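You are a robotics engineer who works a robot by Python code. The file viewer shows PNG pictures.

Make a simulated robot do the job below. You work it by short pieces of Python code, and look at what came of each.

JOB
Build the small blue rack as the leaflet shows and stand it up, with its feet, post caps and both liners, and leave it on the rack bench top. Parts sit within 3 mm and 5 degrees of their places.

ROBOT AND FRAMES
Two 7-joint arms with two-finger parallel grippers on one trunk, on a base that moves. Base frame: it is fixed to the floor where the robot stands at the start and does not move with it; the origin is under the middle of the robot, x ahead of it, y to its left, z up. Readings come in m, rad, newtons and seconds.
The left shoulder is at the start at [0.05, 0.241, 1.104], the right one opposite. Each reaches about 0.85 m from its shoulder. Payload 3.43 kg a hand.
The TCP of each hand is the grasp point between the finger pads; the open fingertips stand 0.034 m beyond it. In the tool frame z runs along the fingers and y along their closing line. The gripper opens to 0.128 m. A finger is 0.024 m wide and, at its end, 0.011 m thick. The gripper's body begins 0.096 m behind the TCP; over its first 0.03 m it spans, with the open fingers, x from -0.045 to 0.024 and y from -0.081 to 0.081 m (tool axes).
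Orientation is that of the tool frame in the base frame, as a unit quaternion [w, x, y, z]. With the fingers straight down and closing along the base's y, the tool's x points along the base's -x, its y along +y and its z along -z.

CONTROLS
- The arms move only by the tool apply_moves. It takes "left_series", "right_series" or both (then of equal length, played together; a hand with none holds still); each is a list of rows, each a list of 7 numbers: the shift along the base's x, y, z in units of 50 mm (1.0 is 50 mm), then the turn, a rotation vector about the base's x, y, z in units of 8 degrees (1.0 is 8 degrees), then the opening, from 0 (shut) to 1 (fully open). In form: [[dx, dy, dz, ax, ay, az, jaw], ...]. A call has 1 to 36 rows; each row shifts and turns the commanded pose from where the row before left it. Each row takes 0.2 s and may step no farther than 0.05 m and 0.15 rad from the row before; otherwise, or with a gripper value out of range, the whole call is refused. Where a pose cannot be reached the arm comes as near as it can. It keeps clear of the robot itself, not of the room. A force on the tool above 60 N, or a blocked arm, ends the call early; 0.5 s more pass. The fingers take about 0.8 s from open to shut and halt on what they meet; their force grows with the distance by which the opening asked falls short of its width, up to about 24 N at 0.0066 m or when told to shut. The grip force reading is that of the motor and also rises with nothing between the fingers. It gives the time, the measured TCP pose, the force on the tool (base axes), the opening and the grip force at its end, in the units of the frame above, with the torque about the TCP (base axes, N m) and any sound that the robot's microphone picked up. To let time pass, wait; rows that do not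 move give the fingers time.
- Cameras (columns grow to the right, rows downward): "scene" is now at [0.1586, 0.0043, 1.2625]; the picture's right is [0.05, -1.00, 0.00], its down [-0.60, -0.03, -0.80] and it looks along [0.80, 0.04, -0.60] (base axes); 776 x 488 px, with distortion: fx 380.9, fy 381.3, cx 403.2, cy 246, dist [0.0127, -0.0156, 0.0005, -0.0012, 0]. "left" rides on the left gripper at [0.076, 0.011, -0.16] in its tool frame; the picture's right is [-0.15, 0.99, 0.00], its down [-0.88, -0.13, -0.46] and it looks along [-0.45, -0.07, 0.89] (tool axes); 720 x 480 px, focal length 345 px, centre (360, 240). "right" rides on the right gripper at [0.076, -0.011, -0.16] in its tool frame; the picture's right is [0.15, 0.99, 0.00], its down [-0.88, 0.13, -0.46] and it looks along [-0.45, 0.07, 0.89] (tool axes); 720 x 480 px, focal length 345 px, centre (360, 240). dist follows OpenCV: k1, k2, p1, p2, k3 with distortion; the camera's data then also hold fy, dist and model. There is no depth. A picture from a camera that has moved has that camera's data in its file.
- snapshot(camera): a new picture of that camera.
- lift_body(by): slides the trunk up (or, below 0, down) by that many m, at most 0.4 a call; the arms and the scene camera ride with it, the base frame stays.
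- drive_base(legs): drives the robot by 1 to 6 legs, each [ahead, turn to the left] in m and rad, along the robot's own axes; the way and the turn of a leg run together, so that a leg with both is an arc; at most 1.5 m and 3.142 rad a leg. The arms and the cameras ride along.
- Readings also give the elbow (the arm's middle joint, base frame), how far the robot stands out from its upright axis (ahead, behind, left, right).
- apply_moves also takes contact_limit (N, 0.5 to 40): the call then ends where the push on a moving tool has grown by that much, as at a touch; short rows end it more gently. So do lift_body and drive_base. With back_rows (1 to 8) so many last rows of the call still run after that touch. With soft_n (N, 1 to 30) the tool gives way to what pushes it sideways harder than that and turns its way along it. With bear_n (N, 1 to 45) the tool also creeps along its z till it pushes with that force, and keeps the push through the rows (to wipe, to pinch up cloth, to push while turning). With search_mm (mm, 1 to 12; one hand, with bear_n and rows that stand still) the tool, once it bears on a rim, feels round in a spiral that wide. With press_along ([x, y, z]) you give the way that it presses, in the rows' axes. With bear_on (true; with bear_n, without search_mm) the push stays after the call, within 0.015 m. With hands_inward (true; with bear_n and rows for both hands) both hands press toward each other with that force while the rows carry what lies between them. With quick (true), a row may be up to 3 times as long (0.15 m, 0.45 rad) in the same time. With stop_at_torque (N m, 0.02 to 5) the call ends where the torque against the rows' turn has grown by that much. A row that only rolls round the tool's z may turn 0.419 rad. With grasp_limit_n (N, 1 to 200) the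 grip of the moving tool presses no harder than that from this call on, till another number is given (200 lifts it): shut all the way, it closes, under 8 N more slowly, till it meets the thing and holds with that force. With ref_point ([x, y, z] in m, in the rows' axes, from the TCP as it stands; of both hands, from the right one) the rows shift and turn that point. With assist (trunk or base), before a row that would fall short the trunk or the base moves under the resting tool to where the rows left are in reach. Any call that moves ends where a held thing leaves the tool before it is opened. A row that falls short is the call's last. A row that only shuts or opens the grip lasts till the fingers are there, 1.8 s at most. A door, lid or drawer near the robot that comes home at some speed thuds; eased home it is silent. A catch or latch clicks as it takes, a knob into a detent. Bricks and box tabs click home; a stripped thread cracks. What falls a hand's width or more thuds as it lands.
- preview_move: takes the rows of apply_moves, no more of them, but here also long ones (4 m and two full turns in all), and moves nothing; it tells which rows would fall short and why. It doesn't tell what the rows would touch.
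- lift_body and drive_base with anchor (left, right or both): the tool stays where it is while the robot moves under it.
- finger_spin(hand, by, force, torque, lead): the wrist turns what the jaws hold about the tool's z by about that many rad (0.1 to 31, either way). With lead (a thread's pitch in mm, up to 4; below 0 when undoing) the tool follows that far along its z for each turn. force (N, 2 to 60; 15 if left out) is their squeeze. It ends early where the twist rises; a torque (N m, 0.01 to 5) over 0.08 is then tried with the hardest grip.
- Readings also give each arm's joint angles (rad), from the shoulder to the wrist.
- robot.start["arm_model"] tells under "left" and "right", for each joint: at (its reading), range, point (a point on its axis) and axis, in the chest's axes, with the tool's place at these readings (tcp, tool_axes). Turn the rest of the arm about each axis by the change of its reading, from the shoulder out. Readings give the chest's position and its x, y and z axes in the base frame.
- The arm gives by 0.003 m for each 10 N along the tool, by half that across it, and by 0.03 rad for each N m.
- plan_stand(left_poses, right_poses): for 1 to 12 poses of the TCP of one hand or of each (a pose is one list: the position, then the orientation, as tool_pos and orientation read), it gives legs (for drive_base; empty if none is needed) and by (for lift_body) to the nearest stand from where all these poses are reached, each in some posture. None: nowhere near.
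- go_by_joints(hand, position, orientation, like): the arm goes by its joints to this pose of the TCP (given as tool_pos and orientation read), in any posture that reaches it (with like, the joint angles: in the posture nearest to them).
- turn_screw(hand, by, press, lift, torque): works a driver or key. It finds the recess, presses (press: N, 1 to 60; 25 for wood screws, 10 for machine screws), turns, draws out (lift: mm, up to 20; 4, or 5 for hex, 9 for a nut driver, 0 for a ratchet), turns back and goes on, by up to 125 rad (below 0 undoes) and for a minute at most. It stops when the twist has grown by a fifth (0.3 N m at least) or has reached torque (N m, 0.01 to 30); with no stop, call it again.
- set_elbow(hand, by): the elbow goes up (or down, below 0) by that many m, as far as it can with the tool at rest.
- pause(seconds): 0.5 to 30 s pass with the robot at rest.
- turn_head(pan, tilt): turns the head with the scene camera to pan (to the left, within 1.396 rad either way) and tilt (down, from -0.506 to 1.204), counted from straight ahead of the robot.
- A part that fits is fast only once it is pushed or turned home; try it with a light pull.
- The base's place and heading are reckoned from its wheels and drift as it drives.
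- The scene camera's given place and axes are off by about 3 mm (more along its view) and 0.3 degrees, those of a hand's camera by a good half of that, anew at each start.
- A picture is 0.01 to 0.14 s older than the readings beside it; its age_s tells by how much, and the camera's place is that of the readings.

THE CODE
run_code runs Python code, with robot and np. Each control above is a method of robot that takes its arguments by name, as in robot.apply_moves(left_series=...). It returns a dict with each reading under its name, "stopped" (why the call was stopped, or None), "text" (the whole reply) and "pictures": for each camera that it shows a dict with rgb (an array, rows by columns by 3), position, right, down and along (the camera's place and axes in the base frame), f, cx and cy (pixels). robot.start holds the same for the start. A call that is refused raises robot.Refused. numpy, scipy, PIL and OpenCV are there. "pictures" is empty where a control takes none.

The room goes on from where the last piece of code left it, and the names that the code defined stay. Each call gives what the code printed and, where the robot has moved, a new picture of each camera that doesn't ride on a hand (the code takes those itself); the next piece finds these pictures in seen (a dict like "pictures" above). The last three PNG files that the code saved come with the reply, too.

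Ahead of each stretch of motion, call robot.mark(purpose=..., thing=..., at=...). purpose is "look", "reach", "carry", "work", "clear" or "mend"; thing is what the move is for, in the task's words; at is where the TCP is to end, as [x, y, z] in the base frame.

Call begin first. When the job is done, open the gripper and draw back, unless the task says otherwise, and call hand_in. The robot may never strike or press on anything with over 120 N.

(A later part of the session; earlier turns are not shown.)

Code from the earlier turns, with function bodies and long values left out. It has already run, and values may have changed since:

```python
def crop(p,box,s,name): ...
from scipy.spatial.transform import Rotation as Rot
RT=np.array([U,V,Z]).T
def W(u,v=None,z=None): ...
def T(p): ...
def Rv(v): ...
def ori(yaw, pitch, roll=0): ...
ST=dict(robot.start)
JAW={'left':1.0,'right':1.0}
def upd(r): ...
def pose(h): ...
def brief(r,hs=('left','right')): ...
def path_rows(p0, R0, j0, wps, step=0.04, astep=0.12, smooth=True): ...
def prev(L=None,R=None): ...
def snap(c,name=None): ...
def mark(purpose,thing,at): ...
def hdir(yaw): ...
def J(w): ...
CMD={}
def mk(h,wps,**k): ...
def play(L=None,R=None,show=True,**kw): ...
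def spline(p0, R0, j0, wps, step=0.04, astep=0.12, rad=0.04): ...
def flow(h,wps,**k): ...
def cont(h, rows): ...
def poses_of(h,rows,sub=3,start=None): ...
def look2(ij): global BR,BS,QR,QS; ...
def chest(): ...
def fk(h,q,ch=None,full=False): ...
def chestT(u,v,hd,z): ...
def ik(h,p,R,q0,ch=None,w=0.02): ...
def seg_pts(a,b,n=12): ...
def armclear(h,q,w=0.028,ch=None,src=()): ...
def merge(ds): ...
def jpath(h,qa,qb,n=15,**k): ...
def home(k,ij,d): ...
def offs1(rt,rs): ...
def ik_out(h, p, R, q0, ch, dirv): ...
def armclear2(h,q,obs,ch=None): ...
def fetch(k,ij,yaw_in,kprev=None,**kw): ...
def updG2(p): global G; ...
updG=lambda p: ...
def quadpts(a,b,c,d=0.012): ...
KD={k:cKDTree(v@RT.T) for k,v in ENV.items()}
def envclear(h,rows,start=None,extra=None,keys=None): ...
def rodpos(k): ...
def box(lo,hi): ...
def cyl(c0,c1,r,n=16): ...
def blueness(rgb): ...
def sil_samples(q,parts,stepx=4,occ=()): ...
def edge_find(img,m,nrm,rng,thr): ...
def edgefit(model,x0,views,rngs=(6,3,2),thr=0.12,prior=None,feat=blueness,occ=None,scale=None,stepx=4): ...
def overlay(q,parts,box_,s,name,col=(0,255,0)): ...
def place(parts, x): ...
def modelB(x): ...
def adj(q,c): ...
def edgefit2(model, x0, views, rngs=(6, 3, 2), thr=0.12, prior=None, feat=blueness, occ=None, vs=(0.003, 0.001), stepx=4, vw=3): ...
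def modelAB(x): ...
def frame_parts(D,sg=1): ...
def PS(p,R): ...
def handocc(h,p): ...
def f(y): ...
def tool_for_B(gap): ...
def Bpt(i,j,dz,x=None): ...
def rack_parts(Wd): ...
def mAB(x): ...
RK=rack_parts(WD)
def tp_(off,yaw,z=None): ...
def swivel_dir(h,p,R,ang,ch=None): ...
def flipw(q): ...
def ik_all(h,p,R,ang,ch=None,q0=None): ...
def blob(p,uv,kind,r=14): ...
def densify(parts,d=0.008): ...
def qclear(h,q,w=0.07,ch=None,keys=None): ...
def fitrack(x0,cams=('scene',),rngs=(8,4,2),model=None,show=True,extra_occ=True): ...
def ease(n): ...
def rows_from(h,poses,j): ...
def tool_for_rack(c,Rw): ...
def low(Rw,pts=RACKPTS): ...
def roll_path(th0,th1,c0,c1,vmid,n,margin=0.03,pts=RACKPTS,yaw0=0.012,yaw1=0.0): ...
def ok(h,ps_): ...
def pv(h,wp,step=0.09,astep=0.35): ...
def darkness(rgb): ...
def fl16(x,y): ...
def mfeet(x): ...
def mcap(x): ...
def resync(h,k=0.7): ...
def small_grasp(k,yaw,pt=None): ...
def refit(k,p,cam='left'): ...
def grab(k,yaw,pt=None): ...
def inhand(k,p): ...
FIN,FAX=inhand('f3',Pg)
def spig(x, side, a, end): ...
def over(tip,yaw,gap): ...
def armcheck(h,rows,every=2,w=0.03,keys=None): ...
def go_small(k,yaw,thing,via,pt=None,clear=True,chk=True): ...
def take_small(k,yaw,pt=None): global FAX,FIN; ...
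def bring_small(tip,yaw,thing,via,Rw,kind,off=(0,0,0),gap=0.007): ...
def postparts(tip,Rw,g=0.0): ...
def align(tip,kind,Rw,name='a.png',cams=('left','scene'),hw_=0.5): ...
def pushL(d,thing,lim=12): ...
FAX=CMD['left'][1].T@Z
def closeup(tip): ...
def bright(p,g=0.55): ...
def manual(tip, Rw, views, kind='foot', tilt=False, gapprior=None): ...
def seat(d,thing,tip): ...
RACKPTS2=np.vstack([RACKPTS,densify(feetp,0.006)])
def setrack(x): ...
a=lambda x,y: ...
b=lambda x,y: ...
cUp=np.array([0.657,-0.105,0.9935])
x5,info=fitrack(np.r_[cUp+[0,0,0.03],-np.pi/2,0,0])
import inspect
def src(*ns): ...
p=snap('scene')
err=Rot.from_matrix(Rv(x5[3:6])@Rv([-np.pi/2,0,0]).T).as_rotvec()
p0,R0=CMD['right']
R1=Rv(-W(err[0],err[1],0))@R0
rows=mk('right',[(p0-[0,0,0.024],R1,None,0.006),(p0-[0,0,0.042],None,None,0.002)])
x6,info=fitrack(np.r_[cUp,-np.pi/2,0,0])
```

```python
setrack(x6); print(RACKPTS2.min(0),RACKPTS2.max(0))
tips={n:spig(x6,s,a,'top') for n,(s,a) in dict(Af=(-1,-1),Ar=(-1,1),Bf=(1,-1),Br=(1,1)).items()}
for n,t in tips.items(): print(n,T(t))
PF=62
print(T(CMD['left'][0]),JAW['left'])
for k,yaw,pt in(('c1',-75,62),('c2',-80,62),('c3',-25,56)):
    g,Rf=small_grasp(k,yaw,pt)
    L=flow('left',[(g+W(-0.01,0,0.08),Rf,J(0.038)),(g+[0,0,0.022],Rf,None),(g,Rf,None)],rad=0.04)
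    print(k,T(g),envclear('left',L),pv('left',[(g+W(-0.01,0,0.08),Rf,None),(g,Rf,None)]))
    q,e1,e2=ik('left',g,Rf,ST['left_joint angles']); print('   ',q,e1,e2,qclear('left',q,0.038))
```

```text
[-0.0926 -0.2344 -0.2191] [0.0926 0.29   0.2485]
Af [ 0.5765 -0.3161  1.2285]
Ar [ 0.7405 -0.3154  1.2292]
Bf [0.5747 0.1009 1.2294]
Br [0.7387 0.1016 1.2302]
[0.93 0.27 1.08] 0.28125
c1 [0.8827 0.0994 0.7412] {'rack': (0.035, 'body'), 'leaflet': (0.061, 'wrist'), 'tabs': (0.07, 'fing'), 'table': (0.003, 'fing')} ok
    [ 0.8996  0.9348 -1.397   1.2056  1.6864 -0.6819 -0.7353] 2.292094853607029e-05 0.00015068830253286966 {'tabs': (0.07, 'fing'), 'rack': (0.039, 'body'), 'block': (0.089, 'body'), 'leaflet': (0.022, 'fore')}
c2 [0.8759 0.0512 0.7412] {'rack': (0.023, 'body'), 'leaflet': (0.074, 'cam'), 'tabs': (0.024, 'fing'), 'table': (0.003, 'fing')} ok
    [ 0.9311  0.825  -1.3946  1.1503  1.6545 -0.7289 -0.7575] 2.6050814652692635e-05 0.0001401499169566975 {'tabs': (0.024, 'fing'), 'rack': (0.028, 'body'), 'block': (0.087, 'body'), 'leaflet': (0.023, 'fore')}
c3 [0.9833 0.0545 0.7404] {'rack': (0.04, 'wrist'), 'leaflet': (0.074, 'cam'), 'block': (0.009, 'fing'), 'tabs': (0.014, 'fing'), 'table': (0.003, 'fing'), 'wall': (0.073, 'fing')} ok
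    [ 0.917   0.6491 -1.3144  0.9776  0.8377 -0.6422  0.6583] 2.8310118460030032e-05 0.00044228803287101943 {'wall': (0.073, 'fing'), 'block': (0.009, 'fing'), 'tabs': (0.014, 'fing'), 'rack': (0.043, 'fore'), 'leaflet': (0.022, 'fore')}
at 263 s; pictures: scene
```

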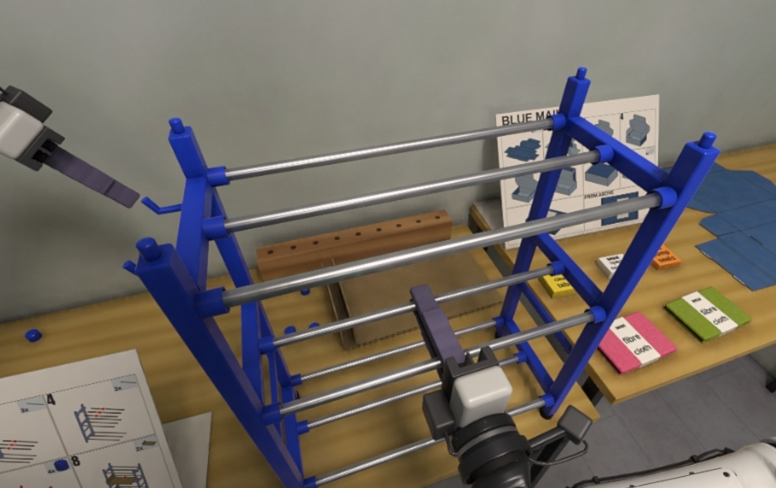

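```python
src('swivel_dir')
print('elbow now',T(ST['left_elbow']), T(fk('left',ST['left_joint angles'],full=True)[2]).round(3))
for k,yaw,pt in(('c1',-75,62),('c1',-60,62),('c1',-60,68),('c2',-80,62),('c2',-65,66),('c3',-25,56)):
    g,Rf=small_grasp(k,yaw,pt)
    q0,e1,e2=ik('left',g,Rf,ST['left_joint angles']); pts=fk('left',q0,full=True)[2]
    print(k,yaw,pt,'elbow',T(pts[3]).round(3),'wrist',T(pts[5]).round(3),qclear('left',q0,0.038,keys=('rack','leaflet','tabs','block')))
    for ang in(0,20,40,60,80,100):
        d=swivel_dir('left',g,Rf,ang,None)
        q,e1,e2=ik_out('left',g,Rf,q0,None,d); pts=fk('left',q,full=True)[2]
        print('    ',ang,T(pts[3]).round(3),q.round(2),round(e1,4),qclear('left',q,0.038,keys=('rack','leaflet')))
```

```text
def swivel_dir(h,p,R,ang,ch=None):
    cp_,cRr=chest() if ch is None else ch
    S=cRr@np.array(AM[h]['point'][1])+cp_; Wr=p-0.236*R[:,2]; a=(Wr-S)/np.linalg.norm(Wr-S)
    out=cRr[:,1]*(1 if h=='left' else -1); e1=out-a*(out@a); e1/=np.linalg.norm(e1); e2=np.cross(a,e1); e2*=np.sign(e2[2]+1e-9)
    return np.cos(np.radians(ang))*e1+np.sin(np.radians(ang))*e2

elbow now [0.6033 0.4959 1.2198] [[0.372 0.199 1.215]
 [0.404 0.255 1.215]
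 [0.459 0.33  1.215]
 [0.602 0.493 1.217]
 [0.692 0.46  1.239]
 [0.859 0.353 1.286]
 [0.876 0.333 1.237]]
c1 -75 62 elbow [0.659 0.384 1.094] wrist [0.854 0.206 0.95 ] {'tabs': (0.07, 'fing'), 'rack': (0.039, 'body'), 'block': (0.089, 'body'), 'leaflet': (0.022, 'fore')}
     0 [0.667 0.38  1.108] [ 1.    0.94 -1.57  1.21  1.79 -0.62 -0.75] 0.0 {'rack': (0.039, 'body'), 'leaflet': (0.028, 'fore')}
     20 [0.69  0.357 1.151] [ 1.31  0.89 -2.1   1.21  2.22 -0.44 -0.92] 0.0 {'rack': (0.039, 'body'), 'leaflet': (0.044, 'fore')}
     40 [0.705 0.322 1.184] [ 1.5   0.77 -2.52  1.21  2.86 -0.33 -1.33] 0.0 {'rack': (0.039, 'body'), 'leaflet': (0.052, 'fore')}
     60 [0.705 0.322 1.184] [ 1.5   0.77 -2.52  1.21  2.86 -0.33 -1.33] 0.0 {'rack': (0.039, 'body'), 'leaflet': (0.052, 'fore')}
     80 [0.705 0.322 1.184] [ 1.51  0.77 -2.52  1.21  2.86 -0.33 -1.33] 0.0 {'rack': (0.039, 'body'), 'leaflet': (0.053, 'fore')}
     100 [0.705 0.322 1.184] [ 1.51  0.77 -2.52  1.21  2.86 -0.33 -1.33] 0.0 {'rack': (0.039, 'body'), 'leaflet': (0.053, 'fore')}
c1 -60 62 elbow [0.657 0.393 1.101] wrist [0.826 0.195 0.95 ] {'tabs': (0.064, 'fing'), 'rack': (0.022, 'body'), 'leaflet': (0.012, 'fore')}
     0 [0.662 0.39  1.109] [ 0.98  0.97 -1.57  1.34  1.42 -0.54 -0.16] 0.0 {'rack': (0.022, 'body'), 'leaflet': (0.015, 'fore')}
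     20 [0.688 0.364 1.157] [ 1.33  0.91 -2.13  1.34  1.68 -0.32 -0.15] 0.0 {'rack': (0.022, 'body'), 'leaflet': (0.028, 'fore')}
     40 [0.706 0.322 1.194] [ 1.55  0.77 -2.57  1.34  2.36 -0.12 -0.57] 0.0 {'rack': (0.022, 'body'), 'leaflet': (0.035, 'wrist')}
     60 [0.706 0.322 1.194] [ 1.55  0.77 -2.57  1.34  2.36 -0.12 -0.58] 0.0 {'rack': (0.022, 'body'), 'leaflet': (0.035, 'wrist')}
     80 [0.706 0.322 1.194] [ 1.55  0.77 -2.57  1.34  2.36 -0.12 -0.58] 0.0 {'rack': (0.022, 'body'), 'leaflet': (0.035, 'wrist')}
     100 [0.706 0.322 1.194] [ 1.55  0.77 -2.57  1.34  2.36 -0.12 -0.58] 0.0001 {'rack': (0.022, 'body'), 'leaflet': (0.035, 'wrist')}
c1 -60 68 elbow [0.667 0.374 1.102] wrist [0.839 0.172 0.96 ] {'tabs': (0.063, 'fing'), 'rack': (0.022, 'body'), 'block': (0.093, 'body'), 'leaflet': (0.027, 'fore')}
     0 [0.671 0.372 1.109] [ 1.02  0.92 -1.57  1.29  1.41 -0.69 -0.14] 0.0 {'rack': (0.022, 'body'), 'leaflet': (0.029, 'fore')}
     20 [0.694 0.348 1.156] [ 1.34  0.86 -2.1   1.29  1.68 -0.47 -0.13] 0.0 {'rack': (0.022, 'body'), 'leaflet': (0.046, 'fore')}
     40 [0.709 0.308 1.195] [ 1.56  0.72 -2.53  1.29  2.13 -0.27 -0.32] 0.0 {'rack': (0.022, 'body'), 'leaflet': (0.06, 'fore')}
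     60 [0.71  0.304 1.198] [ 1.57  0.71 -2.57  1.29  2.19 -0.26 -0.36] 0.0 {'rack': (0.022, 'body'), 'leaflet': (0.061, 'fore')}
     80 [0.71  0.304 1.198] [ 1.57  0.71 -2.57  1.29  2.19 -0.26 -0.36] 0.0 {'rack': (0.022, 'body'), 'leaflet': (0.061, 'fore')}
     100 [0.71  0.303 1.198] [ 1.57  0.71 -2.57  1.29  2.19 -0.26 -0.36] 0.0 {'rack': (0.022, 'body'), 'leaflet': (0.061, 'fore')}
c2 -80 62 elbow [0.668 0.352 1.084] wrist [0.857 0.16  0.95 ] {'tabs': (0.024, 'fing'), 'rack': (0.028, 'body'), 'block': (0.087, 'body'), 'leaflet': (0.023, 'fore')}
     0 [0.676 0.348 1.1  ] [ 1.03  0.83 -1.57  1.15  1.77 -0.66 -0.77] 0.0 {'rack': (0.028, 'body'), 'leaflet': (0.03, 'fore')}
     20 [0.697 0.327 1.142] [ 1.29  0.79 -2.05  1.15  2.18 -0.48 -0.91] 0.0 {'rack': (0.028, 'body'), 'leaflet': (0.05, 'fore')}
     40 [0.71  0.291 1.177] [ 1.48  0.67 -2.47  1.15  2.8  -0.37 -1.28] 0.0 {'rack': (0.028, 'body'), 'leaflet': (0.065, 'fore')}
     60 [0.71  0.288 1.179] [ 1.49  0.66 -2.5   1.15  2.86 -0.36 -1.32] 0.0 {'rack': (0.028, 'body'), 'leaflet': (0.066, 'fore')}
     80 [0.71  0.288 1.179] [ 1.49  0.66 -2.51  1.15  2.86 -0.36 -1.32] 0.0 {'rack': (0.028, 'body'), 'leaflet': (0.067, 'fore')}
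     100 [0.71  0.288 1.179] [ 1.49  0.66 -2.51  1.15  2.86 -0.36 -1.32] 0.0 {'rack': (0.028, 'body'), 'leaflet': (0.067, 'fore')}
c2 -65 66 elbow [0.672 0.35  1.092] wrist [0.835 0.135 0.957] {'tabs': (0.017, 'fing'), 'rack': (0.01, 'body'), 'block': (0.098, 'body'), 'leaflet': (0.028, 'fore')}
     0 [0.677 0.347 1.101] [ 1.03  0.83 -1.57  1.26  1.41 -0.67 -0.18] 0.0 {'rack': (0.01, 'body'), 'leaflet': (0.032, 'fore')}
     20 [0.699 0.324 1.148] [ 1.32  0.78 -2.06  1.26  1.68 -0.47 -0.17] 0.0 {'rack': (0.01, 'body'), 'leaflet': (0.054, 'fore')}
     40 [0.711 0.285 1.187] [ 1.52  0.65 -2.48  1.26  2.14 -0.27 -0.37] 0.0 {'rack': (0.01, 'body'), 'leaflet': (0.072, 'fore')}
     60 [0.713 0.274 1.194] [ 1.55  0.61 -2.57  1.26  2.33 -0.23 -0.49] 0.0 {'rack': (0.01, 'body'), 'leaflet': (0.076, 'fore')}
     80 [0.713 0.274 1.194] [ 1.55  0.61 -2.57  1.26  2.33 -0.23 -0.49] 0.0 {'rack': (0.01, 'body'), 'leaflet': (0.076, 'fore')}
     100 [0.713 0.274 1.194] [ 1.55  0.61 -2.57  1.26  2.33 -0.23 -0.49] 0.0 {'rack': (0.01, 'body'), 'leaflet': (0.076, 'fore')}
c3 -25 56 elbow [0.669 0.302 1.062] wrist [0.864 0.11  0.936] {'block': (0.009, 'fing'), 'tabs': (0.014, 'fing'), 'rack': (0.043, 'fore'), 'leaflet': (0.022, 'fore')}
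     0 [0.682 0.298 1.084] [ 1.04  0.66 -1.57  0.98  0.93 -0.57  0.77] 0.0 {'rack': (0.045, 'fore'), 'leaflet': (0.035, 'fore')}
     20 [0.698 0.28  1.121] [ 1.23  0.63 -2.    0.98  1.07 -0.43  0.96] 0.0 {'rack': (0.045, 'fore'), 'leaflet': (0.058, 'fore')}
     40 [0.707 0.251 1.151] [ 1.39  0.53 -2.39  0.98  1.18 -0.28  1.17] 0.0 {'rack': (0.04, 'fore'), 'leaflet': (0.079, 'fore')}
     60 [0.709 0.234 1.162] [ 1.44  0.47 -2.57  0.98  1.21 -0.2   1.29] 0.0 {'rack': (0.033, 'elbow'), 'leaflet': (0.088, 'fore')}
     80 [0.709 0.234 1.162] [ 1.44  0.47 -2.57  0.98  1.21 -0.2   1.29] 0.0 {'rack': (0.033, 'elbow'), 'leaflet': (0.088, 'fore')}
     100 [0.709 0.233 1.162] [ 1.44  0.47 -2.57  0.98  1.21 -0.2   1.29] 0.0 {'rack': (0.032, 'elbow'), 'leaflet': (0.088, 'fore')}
at 263 s; pictures: none, as the robot has not moved
```

```python
print(FIN,FAX)
for n,yaws in(('Ar',(-56,-45,-65)),('Af',(-75,-65,-85)),('Br',(-55,-40,-70)),('Bf',(-88,-70))):
  for yaw in yaws:
    for pt in (62,52):
        Rf=ori(yaw,pt); a=np.radians(pt); g=tips[n]+[0,0,0.002+0.034*np.sin(a)+0.012*np.cos(a)-0.011]-(0.034*np.cos(a)-0.012*np.sin(a)+0.002)*hdir(yaw)
        out=[]
        for ang in(-10,20,45):
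            d=swivel_dir('left',g,Rf,ang,None)
            q,e1,e2=ik_out('left',g,Rf,ST['left_joint angles'],None,d); pts=fk('left',q,full=True)[2]
            pp,RR,pts,_=fk('left',q,full=True)
            cl=min(KD['rack'].query(seg_pts(pts[3],pts[5],20))[0].min()-0.037,KD['rack'].query(pts[3:4])[0].min()-0.06,KD['rack'].query(seg_pts(pts[1],pts[3],15))[0].min()-0.055)
            out.append(f"{ang}: el{T(pts[3]).round(2)} q{q.round(1)} e{e1:.3f} cl{cl:.3f}")
        print(n,yaw,pt); print('     '+'\n     '.join(out))
```

```text
[ 0.0128 -0.0009  0.0327] [-0.6563  0.0016 -0.7545]
Ar -56 62
     -10: el[0.59 0.05 1.35] q[ 2.  -0.2 -1.4  0.5  1.6 -1.5  0.3] e0.000 cl0.030
     20: el[0.58 0.05 1.37] q[ 2.2 -0.2 -1.9  0.5  2.1 -1.4  0.3] e0.000 cl0.050
     45: el[0.56 0.05 1.39] q[ 2.3 -0.3 -2.3  0.5  2.5 -1.3  0.2] e0.000 cl0.066
Ar -56 52
     -10: el[0.64 0.1  1.34] q[ 2.   0.  -1.4  1.   1.5 -1.4  0.6] e0.000 cl0.028
     20: el[0.61 0.11 1.4 ] q[ 2.2 -0.  -1.9  1.   1.9 -1.1  0.6] e0.000 cl0.068
     45: el[0.57 0.1  1.43] q[ 2.4 -0.1 -2.2  1.   2.4 -0.9  0.4] e0.000 cl0.093
Ar -45 62
     -10: el[0.58 0.03 1.35] q[ 2.  -0.3 -1.4  0.5  1.5 -1.5  0.5] e0.000 cl0.035
     20: el[0.56 0.04 1.37] q[ 2.1 -0.3 -1.9  0.5  2.  -1.4  0.5] e0.000 cl0.052
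     45: el[0.55 0.04 1.38] q[ 2.2 -0.3 -2.3  0.5  2.5 -1.3  0.4] e0.000 cl0.065
Ar -45 52
     -10: el[0.63 0.08 1.34] q[ 2.  -0.1 -1.4  1.   1.4 -1.4  0.8] e0.000 cl0.025
     20: el[0.6  0.09 1.4 ] q[ 2.2 -0.1 -1.9  1.   1.8 -1.2  0.8] e0.000 cl0.066
     45: el[0.55 0.09 1.43] q[ 2.4 -0.2 -2.2  1.   2.3 -1.   0.7] e0.000 cl0.092
Ar -65 62
     -10: el[0.6  0.05 1.34] q[ 2.  -0.2 -1.4  0.5  1.7 -1.5  0.2] e0.000 cl0.028
     20: el[0.59 0.06 1.37] q[ 2.1 -0.2 -1.9  0.5  2.2 -1.4  0.1] e0.000 cl0.048
     45: el[0.57 0.05 1.39] q[ 2.2 -0.3 -2.3  0.5  2.6 -1.3  0. ] e0.000 cl0.063
Ar -65 52
     -10: el[0.65 0.11 1.33] q[ 2.   0.  -1.4  1.   1.6 -1.3  0.4] e0.000 cl0.030
     20: el[0.62 0.12 1.39] q[ 2.2  0.  -1.9  1.   2.  -1.1  0.4] e0.000 cl0.068
     45: el[0.58 0.11 1.43] q[ 2.4 -0.1 -2.3  1.   2.5 -0.9  0.2] e0.000 cl0.092
Af -75 62
     -10: el[0.61 0.08 1.37] q[ 2.1 -0.1 -1.4  1.1  1.8 -1.4  0.5] e0.000 cl0.047
     20: el[0.56 0.1  1.43] q[ 2.4 -0.1 -1.8  1.1  2.3 -1.2  0.4] e0.000 cl0.091
     45: el[0.51 0.1  1.46] q[ 2.6 -0.2 -2.2  1.1  2.7 -1.   0.2] e0.000 cl0.118
Af -75 52
     -10: el[0.63 0.11 1.37] q[ 2.1  0.  -1.4  1.4  1.6 -1.3  0.7] e0.000 cl0.049
     20: el[0.58 0.13 1.44] q[ 2.4  0.  -1.8  1.4  2.1 -0.9  0.6] e0.000 cl0.101
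     45: el[0.51 0.13 1.48] q[ 2.7 -0.1 -2.2  1.4  2.6 -0.7  0.3] e0.000 cl0.129
Af -65 62
     -10: el[0.6  0.07 1.38] q[ 2.1 -0.2 -1.4  1.1  1.7 -1.5  0.7] e0.000 cl0.050
     20: el[0.55 0.09 1.43] q[ 2.4 -0.2 -1.8  1.1  2.2 -1.2  0.6] e0.000 cl0.094
     45: el[0.5  0.09 1.46] q[ 2.6 -0.3 -2.2  1.1  2.6 -1.1  0.4] e0.000 cl0.120
Af -65 52
     -10: el[0.62 0.1  1.37] q[ 2.1 -0.  -1.4  1.4  1.6 -1.3  0.9] e0.000 cl0.050
     20: el[0.57 0.12 1.45] q[ 2.4 -0.1 -1.8  1.4  2.  -1.   0.8] e0.000 cl0.103
     45: el[0.5  0.13 1.48] q[ 2.7 -0.2 -2.1  1.4  2.5 -0.8  0.6] e0.000 cl0.131
Af -85 62
     -10: el[0.61 0.08 1.37] q[ 2.1 -0.1 -1.4  1.1  1.8 -1.4  0.3] e0.000 cl0.044
     20: el[0.57 0.1  1.43] q[ 2.3 -0.1 -1.9  1.1  2.3 -1.2  0.2] e0.000 cl0.088
     45: el[0.52 0.1  1.46] q[ 2.5 -0.2 -2.2  1.1  2.8 -1.  -0.1] e0.000 cl0.114
Af -85 52
     -10: el[0.64 0.12 1.36] q[ 2.   0.1 -1.4  1.4  1.7 -1.2  0.5] e0.000 cl0.047
     20: el[0.59 0.14 1.43] q[ 2.4  0.  -1.9  1.4  2.2 -0.9  0.3] e0.000 cl0.097
     45: el[0.53 0.14 1.48] q[ 2.6 -0.1 -2.2  1.4  2.8 -0.7 -0. ] e0.000 cl0.125
Br -55 62
     -10: el[0.65 0.43 1.28] q[ 2.   1.2 -1.1  2.   1.9 -1.8  0.5] e0.000 cl0.158
     20: el[0.57 0.47 1.37] q[ 3.   1.1 -2.3  2.   2.1 -1.4  0.3] e0.000 cl0.162
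     45: el[0.57 0.47 1.37] q[ 3.   1.1 -2.3  2.   2.1 -1.4  0.3] e0.000 cl0.162
Br -55 52
     -10: el[0.63 0.46 1.25] q[ 1.8  1.3 -0.9  2.1  1.8 -1.7  0.5] e0.000 cl0.161
     20: el[0.57 0.49 1.32] q[ 3.   1.3 -2.3  2.1  2.  -1.3  0.4] e0.000 cl0.162
     45: el[0.57 0.49 1.32] q[ 3.   1.3 -2.3  2.1  2.  -1.3  0.4] e0.000 cl0.162
Br -40 62
     -10: el[0.65 0.42 1.29] q[ 2.   1.1 -1.2  2.   1.8 -1.8  0.8] e0.000 cl0.156
     20: el[0.57 0.46 1.38] q[ 2.9  1.  -2.3  2.   2.  -1.4  0.6] e0.000 cl0.162
     45: el[0.57 0.46 1.39] q[ 3.   1.  -2.3  2.   2.1 -1.4  0.6] e0.000 cl0.162
Br -40 52
     -10: el[0.64 0.45 1.27] q[ 1.9  1.2 -1.1  2.2  1.7 -1.7  0.8] e0.000 cl0.160
     20: el[0.57 0.48 1.34] q[ 3.   1.2 -2.2  2.2  1.9 -1.4  0.7] e0.000 cl0.162
     45: el[0.57 0.48 1.34] q[ 3.   1.2 -2.2  2.2  1.9 -1.4  0.7] e0.000 cl0.162
Br -70 62
     -10: el[0.65 0.44 1.27] q[ 1.9  1.2 -1.1  1.9  1.9 -1.8  0.2] e0.000 cl0.158
     20: el[0.58 0.47 1.36] q[ 2.9  1.1 -2.4  1.9  2.2 -1.4 -0. ] e0.000 cl0.162
     45: el[0.57 0.47 1.37] q[ 3.   1.1 -2.4  1.9  2.3 -1.4 -0.1] e0.000 cl0.162
Br -70 52
     -10: el[0.63 0.47 1.24] q[ 1.7  1.3 -0.9  2.   1.9 -1.6  0.1] e0.000 cl0.162
     20: el[0.57 0.5  1.31] q[ 3.   1.3 -2.3  2.   2.1 -1.3 -0. ] e0.000 cl0.162
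     45: el[0.57 0.5  1.31] q[ 3.   1.3 -2.3  2.   2.1 -1.3 -0. ] e0.000 cl0.162
Bf -88 62
     -10: el[0.63 0.45 1.29] q[ 2.1  1.2 -1.1  2.2  2.3 -1.7  0.3] e0.000 cl0.161
     20: el[0.57 0.49 1.33] q[ 3.   1.2 -2.   2.2  2.4 -1.5  0.1] e0.000 cl0.162
     45: el[0.57 0.49 1.33] q[ 3.   1.2 -2.   2.2  2.4 -1.5  0.1] e0.000 cl0.162
Bf -88 52
     -10: el[0.61 0.48 1.24] q[ 1.7  1.4 -0.6  2.3  2.3 -1.6  0.2] e0.000 cl0.162
     20: el[0.57 0.51 1.28] q[ 3.   1.4 -2.   2.3  2.4 -1.4  0.1] e0.000 cl0.162
     45: el[0.57 0.51 1.28] q[ 3.   1.4 -2.   2.3  2.4 -1.4  0.1] e0.000 cl0.162
Bf -70 62
     -10: el[0.63 0.45 1.3 ] q[ 2.2  1.2 -1.1  2.3  2.3 -1.7  0.7] e0.000 cl0.161
     20: el[0.57 0.49 1.34] q[ 3.   1.2 -1.9  2.3  2.4 -1.5  0.5] e0.000 cl0.162
     45: el[0.57 0.49 1.34] q[ 3.   1.2 -1.9  2.3  2.4 -1.5  0.5] e0.000 cl0.162
Bf -70 52
     -10: el[0.62 0.48 1.27] q[ 2.   1.3 -0.8  2.4  2.2 -1.6  0.6] e0.000 cl0.162
     20: el[0.57 0.51 1.29] q[ 3.   1.4 -1.8  2.4  2.3 -1.5  0.5] e0.000 cl0.162
     45: el[0.57 0.51 1.29] q[ 3.   1.4 -1.8  2.4  2.3 -1.5  0.5] e0.000 cl0.162
at 263 s; pictures: none, as the robot has not moved
```

```python
PF=62
g,Rf=small_grasp('c1',-75,62)
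mark("reach","post cap",g)
r=upd(robot.set_elbow(hand='left',by=0.08)); brief(r,['left'])
L=flow('left',[(g+W(0,0.01,0.10),Rf,J(0.038))]); print(envclear('left',L))
r=play(L=L); print(qclear('left',ST['left_joint angles'],0.038))
q,_,_=ik('left',g,Rf,ST['left_joint angles']); print(q,qclear('left',q,0.038))
p=snap('left'); q_,m=refit('c1',p); overlay(q_,m,(0,0,720,480),1.5,'b.png')
```

```text
t 265.2 stopped: None
  left T [0.9325 0.2698 1.0779] z [ 0.2999 -0.3585 -0.8841] y [ 0.7654  0.6436 -0.0014] F [-0.5 -0.5 -0.3] M [-0.01  0.03  0.02] w 0.0359 gf 0.1 
     elbow [0.5951 0.4968 1.2654] q [2.583, 1.391, -2.529, 1.511, 1.88, -1.166, -0.344]
  > left hand out of reach, approached as far as the arm can: row 1
{'rack': (0.043, 'body'), 'leaflet': (0.071, 'body')}
t 267.5 stopped: None
  left T [0.8819 0.1101 0.8369] z [ 0.1208 -0.4506 -0.8845] y [ 0.9659  0.2591 -0.0001] F [ 0.3 -0.3  0.7] M [ 0.01 -0.02  0.  ] w 0.0379 gf 0.1 
     elbow [0.6804 0.4028 1.2028] q [1.552, 1.056, -2.115, 1.456, 1.97, -0.586, -0.651]
  > left joints allow a turn about the tool's z of: [2.269, -3.84]
   read-cmd mm [-0.7  0.7 -4.3] mrad [3.2 1.  0.2]
{'tabs': (0.087, 'fing'), 'rack': (0.042, 'body'), 'leaflet': (0.073, 'body')}
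[ 1.2431  0.9002 -1.996   1.2013  2.1087 -0.4668 -0.862 ] {'tabs': (0.07, 'fing'), 'rack': (0.039, 'body'), 'block': (0.089, 'body'), 'leaflet': (0.041, 'fore')}
c1 shift mm [-0.5  1.9] [36] [0.31]
at 268 s; pictures: scene, b.png
```

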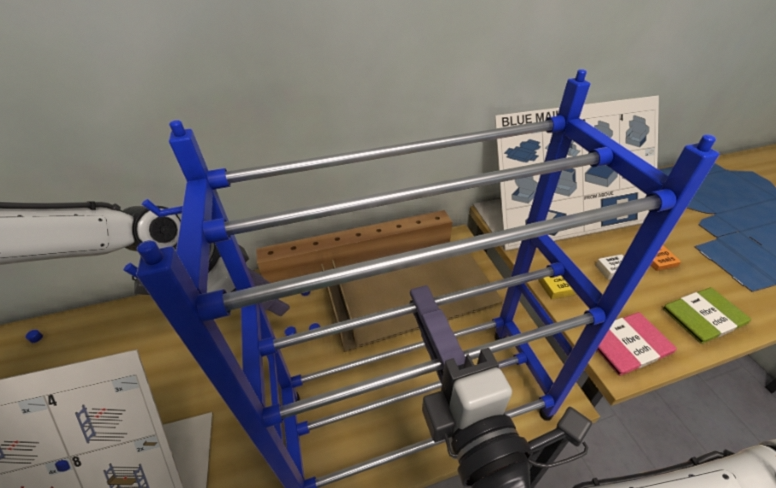

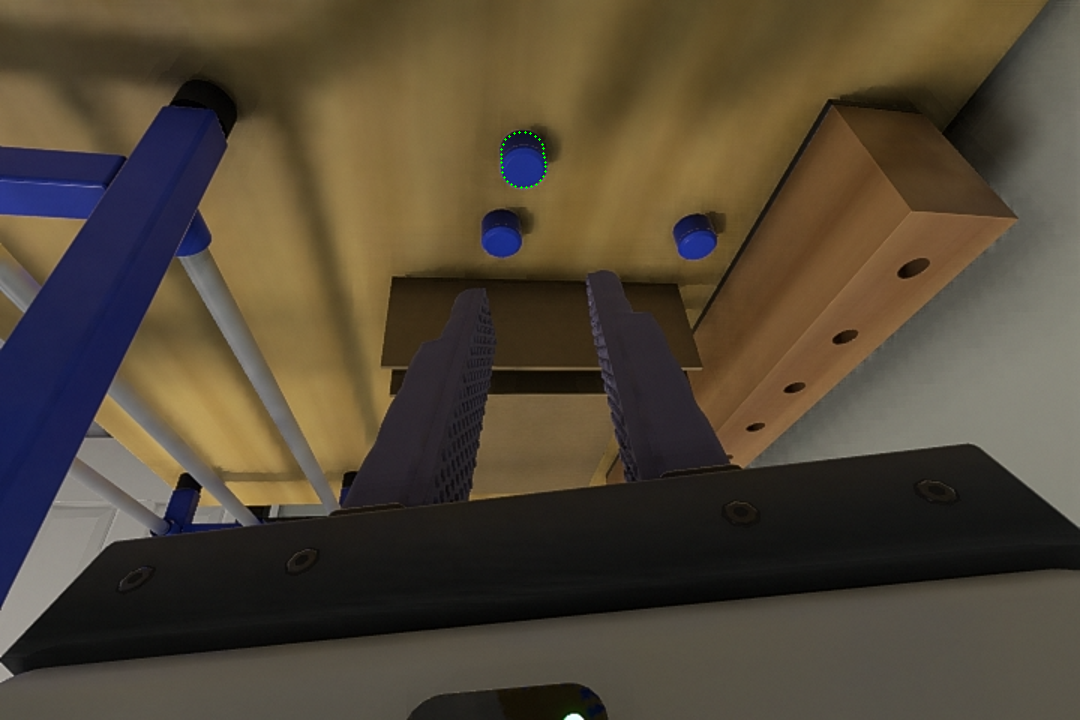

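```python
refit('c2',p); refit('c3',p)
g,Rf=small_grasp('c1',-75,62)
r=play(L=mk('left',[(g+[0,0,0.02],Rf,None,0.03)])); print(qclear('left',ST['left_joint angles'],0.038))
p=snap('left'); q_,m=refit('c1',p)
take_small('c1',-75,62); print(FIN,FAX)
crop(snap('left'),(240,60,480,280),3,'b.png')
```

```text
c2 shift mm [-0.3  2. ] [34] [0.19]
c3 shift mm [-1.6  1.7] [35] [0.13]
t 268.6 stopped: None
  left T [0.8826 0.1011 0.7588] z [ 0.1208 -0.4506 -0.8845] y [ 0.9659  0.2591 -0.0001] F [0.1 0.3 0.7] M [0.01 0.03 0.02] w 0.0379 gf 0.1 
     elbow [0.6891 0.3715 1.1591] q [1.333, 0.935, -2.059, 1.274, 2.084, -0.476, -0.803]
  > left joints allow a turn about the tool's z of: [2.269, -4.189]
   read-cmd mm [ 0.5 -0.2 -2.4] mrad [3.2 1.  0.2]
{'tabs': (0.07, 'fing'), 'rack': (0.038, 'body'), 'leaflet': (0.052, 'fore')}
c1 shift mm [-0.1 -0.6] [53] [0.27]
t 270.7 stopped: None
  left T [0.8827 0.1007 0.7397] z [ 0.1208 -0.4506 -0.8845] y [ 0.9659  0.2591 -0.0001] F [0.5 0.2 0.9] M [ 0.01 -0.02  0.03] w 0.0219 gf 24.5 
     elbow [0.6861 0.3635 1.1449] q [1.265, 0.906, -2.018, 1.213, 2.11, -0.466, -0.853]
  > left joints allow a turn about the tool's z of: [2.269, -4.189]
   read-cmd mm [ 0.9 -0.1 -3.1] mrad [3.2 1.  0.2]
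in hand fw,lat,down [ 3.4 -1.3] 35.1 [77] [0.4]
[ 0.0134 -0.0014  0.0327] [-0.4661  0.0023 -0.8847]
at 271 s; pictures: scene, b.png
```

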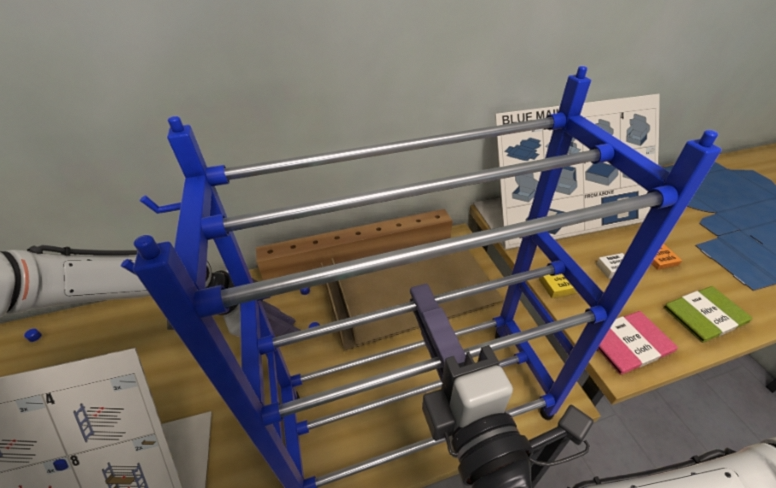

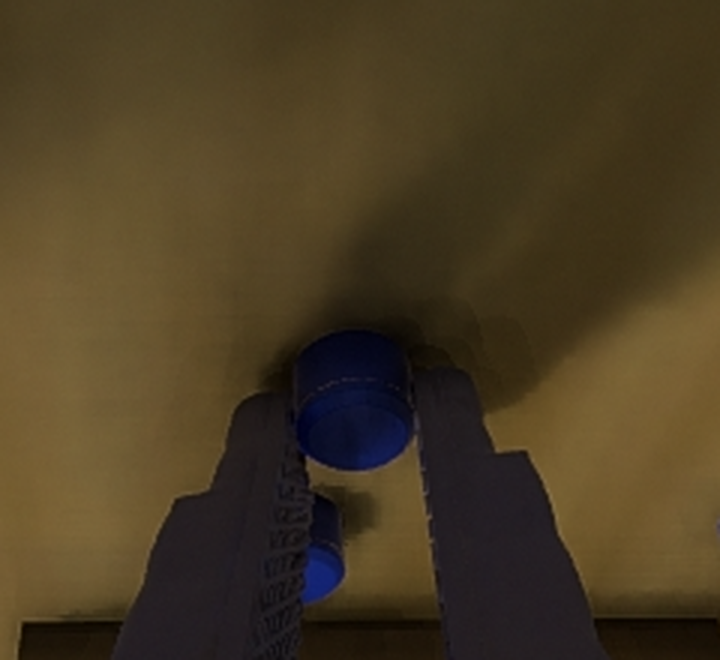

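```python
def armclear(h,rows,start=None,q0=None,keys=('rack','leaflet','mailer','wall','block','stuff2'),ch=None):
    q=np.array(ST[h+'_joint angles'] if q0 is None else q0); best={}; emax=0
    for i,(p_,R_,j) in enumerate(poses_of(h,rows,sub=1,start=start)):
        q,e1,e2=ik(h,p_,R_,q,ch); emax=max(emax,e1); pts=fk(h,q,ch,full=True)[2]
        for n,(Xw,rad) in dict(fore=(seg_pts(pts[3],pts[5],20),0.04),elbow=(pts[3:4],0.06),upper=(seg_pts(pts[1],pts[3],15),0.055)).items():
            for k in keys:
                d=KD[k].query(Xw,distance_upper_bound=0.25)[0].min()-rad
                if d<best.get(k,(0.12,))[0]: best[k]=(round(float(d),3),n,i)
    return best,round(emax,4),q.round(2)
RwU=RT@Rv(x6[3:6])@Rv([0,0,np.pi]); print(T(RwU.T).round(2))
tip=tips['Af']; e,Re=over(tip,-75,0.010); p0=CMD['left'][0]
via=[(W(0.885,0.11,1.15),None,None),(W(0.86,0.06,1.33),None,None),(W(0.62,-0.25,1.335),Re,None)]
wp=[(p0+[0,0,0.04],None,None)]+via+[(e+[0,0,0.03],Re,None)]
L=flow('left',wp,rad=0.05); L+=path_rows(*cont('left',L),[(e,None,None,0.015)])
print(len(L),envclear('left',L),armclear('left',L)); print(pv('left',wp+[(e-[0,0,0.022],None,None)]))
```

```text
[[-1. -0. -0.]
 [-0. -0.  1.]
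 [-0.  1.  0.]]
29 {'tabs': (0.074, 'fing'), 'table': (0.024, 'fing'), 'rack': (0.01, 'fing'), 'leaflet': (0.065, 'wrist')} ({'rack': (0.085, 'upper', 28), 'leaflet': (0.063, 'fore', 0)}, np.float64(0.0), array([ 2.34, -0.16, -1.77,  1.01,  2.2 , -1.27,  0.37]))
ok
at 271 s; pictures: scene
```

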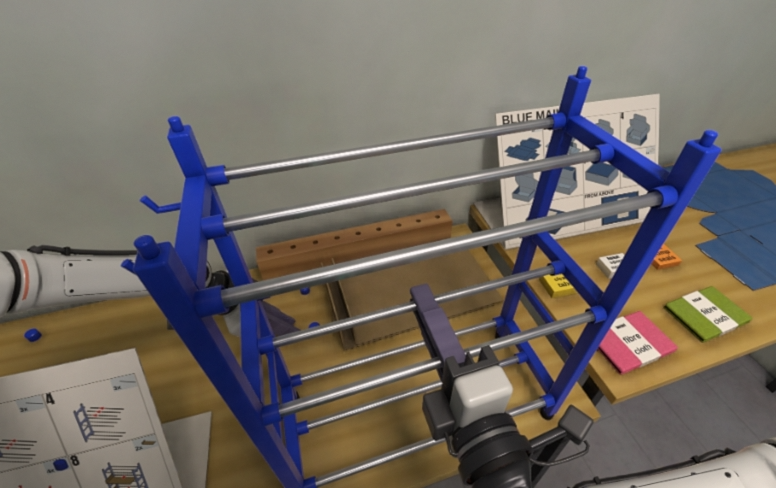

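```python
print(envclear('left',L[:-5]))
d=bring_small(tip,-75,"post cap",via,RwU,'cap',off=-0.004*T(hdir(-75)),gap=0.010)
```

```text
{'tabs': (0.074, 'fing'), 'table': (0.024, 'fing'), 'rack': (0.039, 'body'), 'leaflet': (0.065, 'wrist')}
{'tabs': (0.074, 'fing'), 'table': (0.024, 'fing'), 'rack': (0.01, 'fing'), 'leaflet': (0.065, 'wrist')}
ok
t 277.0 stopped: None
  left T [ 0.5761 -0.3085  1.2699] z [ 0.1208 -0.4506 -0.8845] y [ 0.9659  0.2591 -0.0001] F [-0.1 -0.1 -0.7] M [-0.03  0.    0.01] w 0.0219 gf 24.2 
     elbow [0.5616 0.0927 1.4258] q [2.358, -0.145, -1.799, 1.051, 2.231, -1.241, 0.38]
  > left joints allow a turn about the tool's z of: [3.491, -2.793]
   read-cmd mm [ 0.3  0.1 -3.7] mrad [-1.1  2.2  0.2]
{'rack': (0.008, 'fing')}
left az/el [-79. -45.] part [-0.2  0.4] [82] [0.22] spigot [ 3.8 -2.3  0.1] [105] [0.29] rel right,up [-2.8  4.9]
scene az/el [-59. -21.] part [-1.7  0.8] [62] [0.26] spigot [ 0.2 -0.7 -0.2] [125] [0.15] rel right,up [-1.6  5.7]
part-spigot [ 3.1 -1.8  4.8] res [ 0.2  0.1 -0.2 -0.1  0. ] by readings [-1.6  2.   5.4]
at 277 s; pictures: scene, a.png
```

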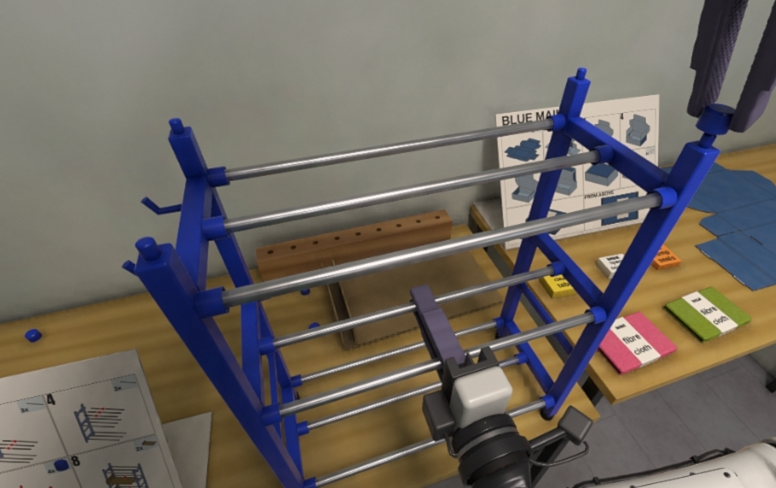

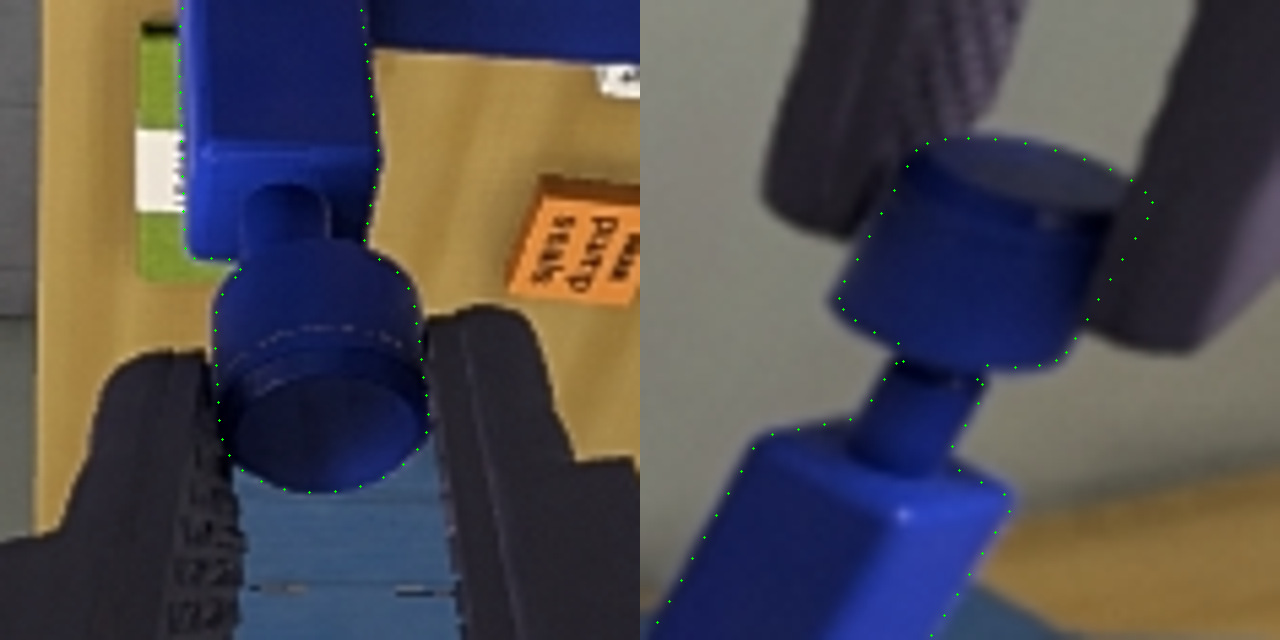

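```python
r=seat(d,"post cap",tip)
```

```text
t 279.9 stopped: stopped in row 4 (left hand): it sank and bears again, or is held from two sides; the commanded pose is now the measured one
  left T [ 0.5747 -0.307   1.257 ] z [ 0.1237 -0.4622 -0.8781] y [ 0.9649  0.2624 -0.0022] F [0.3 0.7 1.4] M [ 0.05 -0.01 -0.03] w 0.0219 gf 24.0 
     elbow [0.5693 0.0967 1.4278] q [2.347, -0.117, -1.799, 1.131, 2.197, -1.19, 0.428]
  > left joints allow a turn about the tool's z of: [3.491, -2.793]
  > the left tool went since the first touch: [0.0005, 0.0006, 0.0]
  > heard: snap
  > stopped in row 4 (left hand): it sank and bears again, or is held from two sides; the commanded pose is now the measured one
   read-cmd mm [0. 0. 0.] mrad [0. 0. 0.]
went on by mm 8.1
at 280 s; pictures: scene, a.png
```

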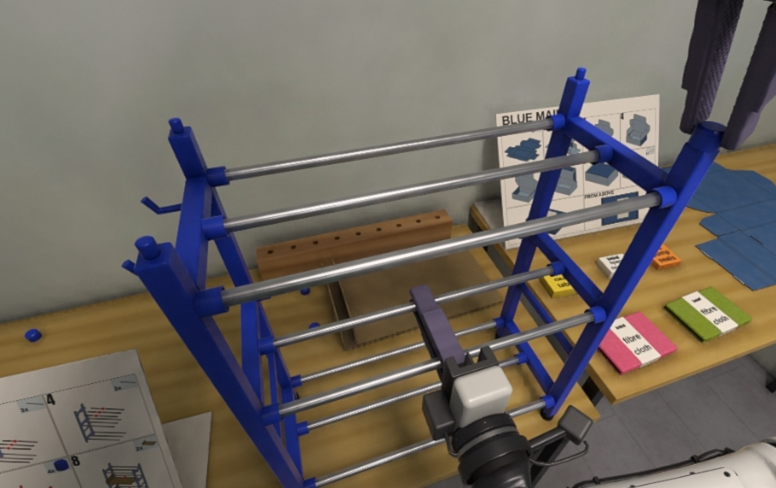

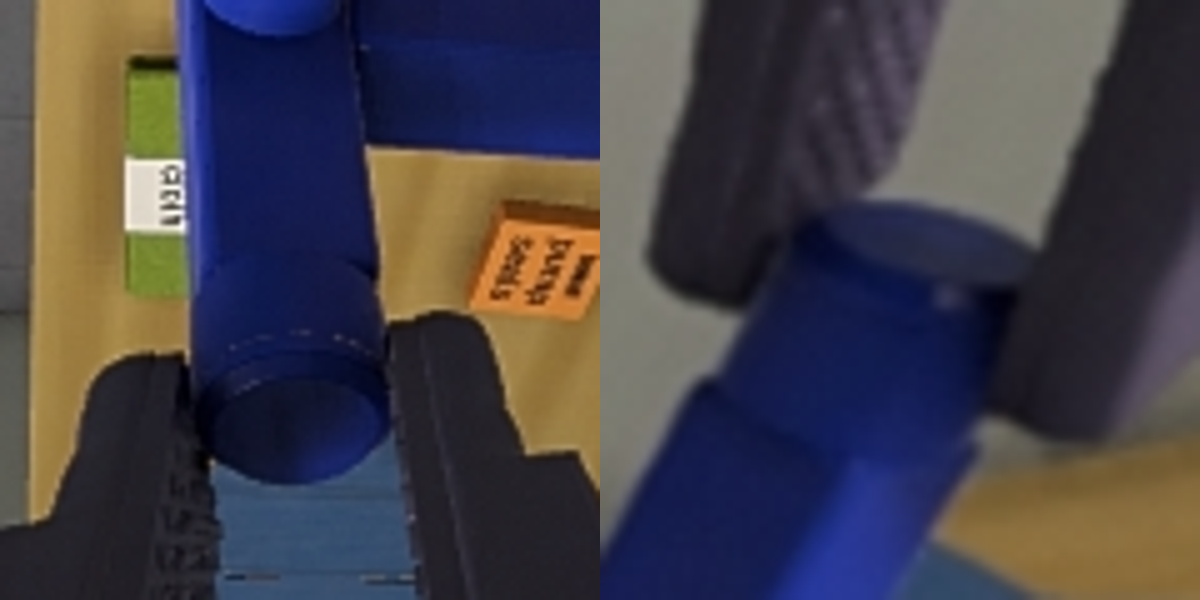

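```python
def go_cap(k,yaw,pt,via,minarm=0.035):
    p0=CMD['left'][0]
    clr=mk('left',[(None,None,J(0.036)),(p0+[0,0,0.03],None,None,0.015)])
    g,Rf=small_grasp(k,yaw,pt); st=cont('left',clr)
    wp=[(w[0],Rf if isinstance(w[1],str) else w[1],w[2]) for w in via]+[(g+W(0.002,0.006,0.09),Rf,J(0.038)),(g+[0,0,0.02],Rf,None)]
    L=spline(*st,wp,rad=0.05)
    c=envclear('left',L,start=st); a=armclear('left',clr+L); print(c,a)
    t=pv('left',[(p0+[0,0,0.03],None,None)]+wp+[(g,Rf,None)]); print(t)
    assert t=='ok' and min(v[0] for v in a[0].values())>minarm and c['rack'][0]>0.02
    mark("clear","post cap",p0+[0,0,0.03]); play(L=clr,show=False)
    mark("reach","post cap",g); r=play(L=L); assert not r['stopped']
    print(qclear('left',ST['left_joint angles'],0.038))
    p=snap('left'); q,m=refit(k,p); overlay(q,m,(200,40,520,300),3,'b.png')
go_cap('c2',-80,62,[(W(0.62,-0.25,1.33),None,None),(W(0.86,0.05,1.33),'R',None),(W(0.885,0.075,1.15),None,None)])
```

```text
{'rack': (0.028, 'body'), 'tabs': (0.026, 'fing'), 'table': (0.023, 'fing')} ({'rack': (0.074, 'fore', 29), 'leaflet': (0.057, 'fore', 29)}, np.float64(0.0), array([ 1.31,  0.84, -2.  ,  1.23,  2.05, -0.52, -0.8 ]))
ok
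t 287.1 stopped: None
  left T [0.8732 0.055  0.7602] z [ 0.0847 -0.4639 -0.8818] y [0.9846 0.1749 0.0026] F [-0.4  0.2  0.7] M [-0.06 -0.    0.02] w 0.0366 gf 0.0 
     elbow [0.6961 0.3469 1.1492] q [1.304, 0.845, -1.99, 1.236, 2.032, -0.525, -0.796]
  > left joints allow a turn about the tool's z of: [2.269, -4.189]
   read-cmd mm [-2.4  1.8 -1. ] mrad [-1.9 -3.   1.3]
{'tabs': (0.026, 'fing'), 'rack': (0.027, 'body'), 'block': (0.097, 'body'), 'leaflet': (0.059, 'fore')}
c2 shift mm [0.5 2. ] [50] [0.36]
at 287 s; pictures: scene, b.png
```

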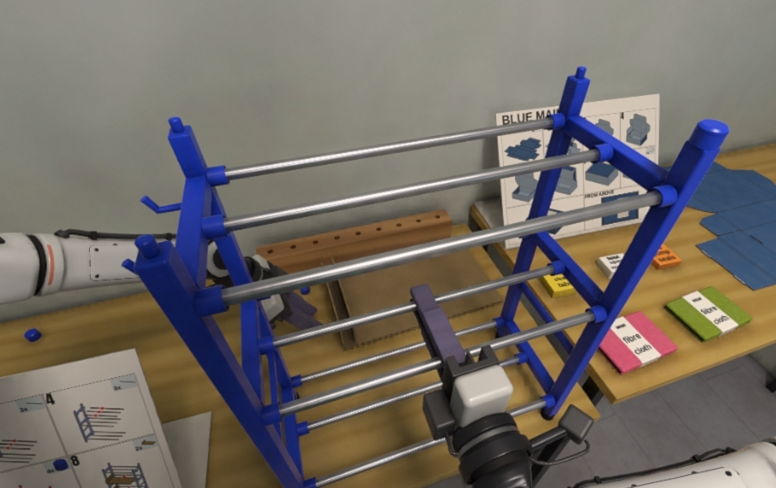

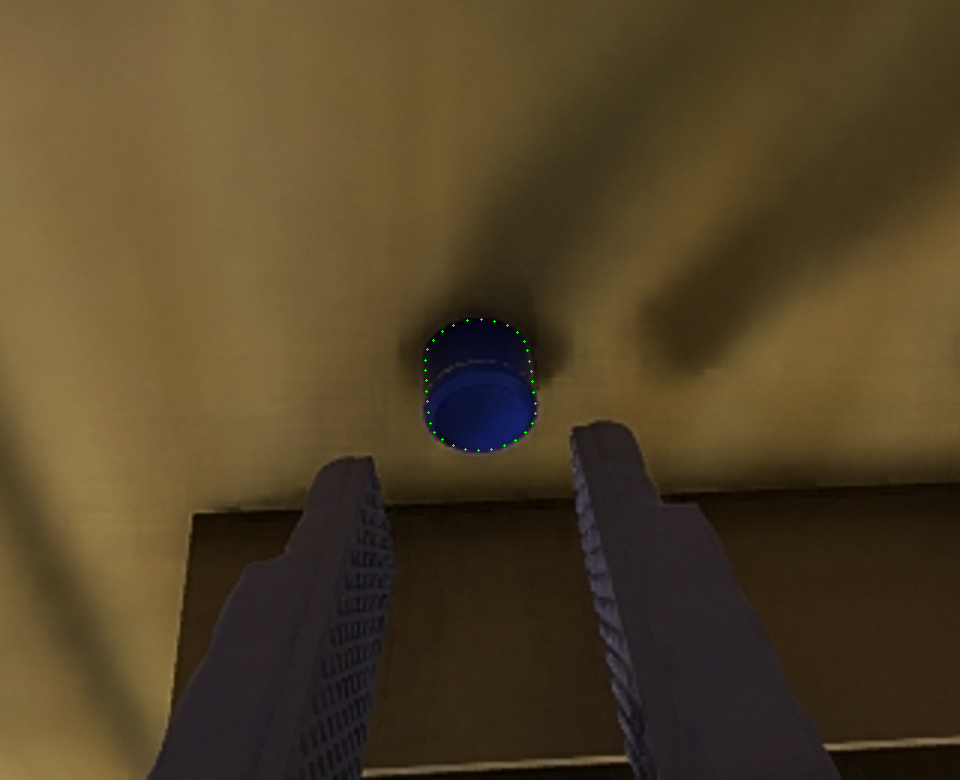

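```python
take_small('c2',-80,62); print(FIN,FAX)
tip=tips['Br']; e,Re=over(tip,-60,0.011); p0=CMD['left'][0]
via=[(W(0.885,0.075,1.15),None,None),(W(0.86,0.10,1.33),Re,None)]
wp=[(p0+[0,0,0.04],None,None)]+via+[(e+[0,0,0.03],Re,None)]
L=flow('left',wp,rad=0.04); c=envclear('left',L); a=armclear('left',L); print(c,a)
assert c['rack'][0]>0.02 and min(v[0] for v in a[0].values())>0.035
d=bring_small(tip,-60,"post cap",via,RwU,'cap',off=-0.004*T(hdir(-60)),gap=0.011)
```

```text
t 289.1 stopped: None
  left T [0.8767 0.0534 0.742 ] z [ 0.0847 -0.4639 -0.8818] y [0.9846 0.1749 0.0026] F [ 1.1  1.  -0.6] M [0.02 0.02 0.01] w 0.0217 gf 24.0 
     elbow [0.6962 0.3347 1.1321] q [1.239, 0.812, -1.948, 1.162, 2.059, -0.522, -0.855]
  > left joints allow a turn about the tool's z of: [2.094, -4.189]
   read-cmd mm [-1.1 -0.6  0.2] mrad [-1.9 -3.   1.3]
in hand fw,lat,down [ 5.1 -1.1] 37.4 [78] [0.56]
[ 0.0131 -0.0011  0.0354] [-0.4689 -0.0002 -0.8832]
{'tabs': (0.029, 'fing'), 'table': (0.023, 'fing'), 'rack': (0.03, 'body')} ({'rack': (0.077, 'fore', 0), 'leaflet': (0.07, 'fore', 0)}, np.float64(0.0), array([ 2.57,  1.09, -1.76,  1.79,  2.08, -1.66,  0.27]))
{'tabs': (0.029, 'fing'), 'table': (0.023, 'fing'), 'rack': (0.013, 'fing')}
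ok
t 293.4 stopped: None
  left T [0.7345 0.1103 1.2771] z [ 0.2337 -0.4082 -0.8825] y [ 0.8672  0.498  -0.0006] F [ 0.8  0.3 -0.4] M [ 0.01 -0.06  0.02] w 0.0217 gf 24.1 
     elbow [0.6055 0.4554 1.3355] q [2.615, 1.148, -1.871, 1.894, 2.066, -1.581, 0.271]
  > left joints allow a turn about the tool's z of: [3.316, -2.793]
   read-cmd mm [-0.7  0.3 -1.5] mrad [-1.6 -0.5 -2.4]
{'rack': (0.014, 'fing')}
left az/el [-64. -45.] part [-0.   0.3] [87] [0.27] spigot [-0.8 -3.9 -0.1] [89] [0.2] rel right,up [0.6 6.9]
scene az/el [ 14. -21.] part [5.  0.7] [41] [0.1] spigot [-1.8 -0.7 -1.2] [109] [0.12] rel right,up [2.9 8.3]
part-spigot [ 0.7 -2.4  8.2] res [-0.2  0.6 -0.4 -0.7  0.5] by readings [-1.7  3.6  7.8]
at 293 s; pictures: scene, a.png
```

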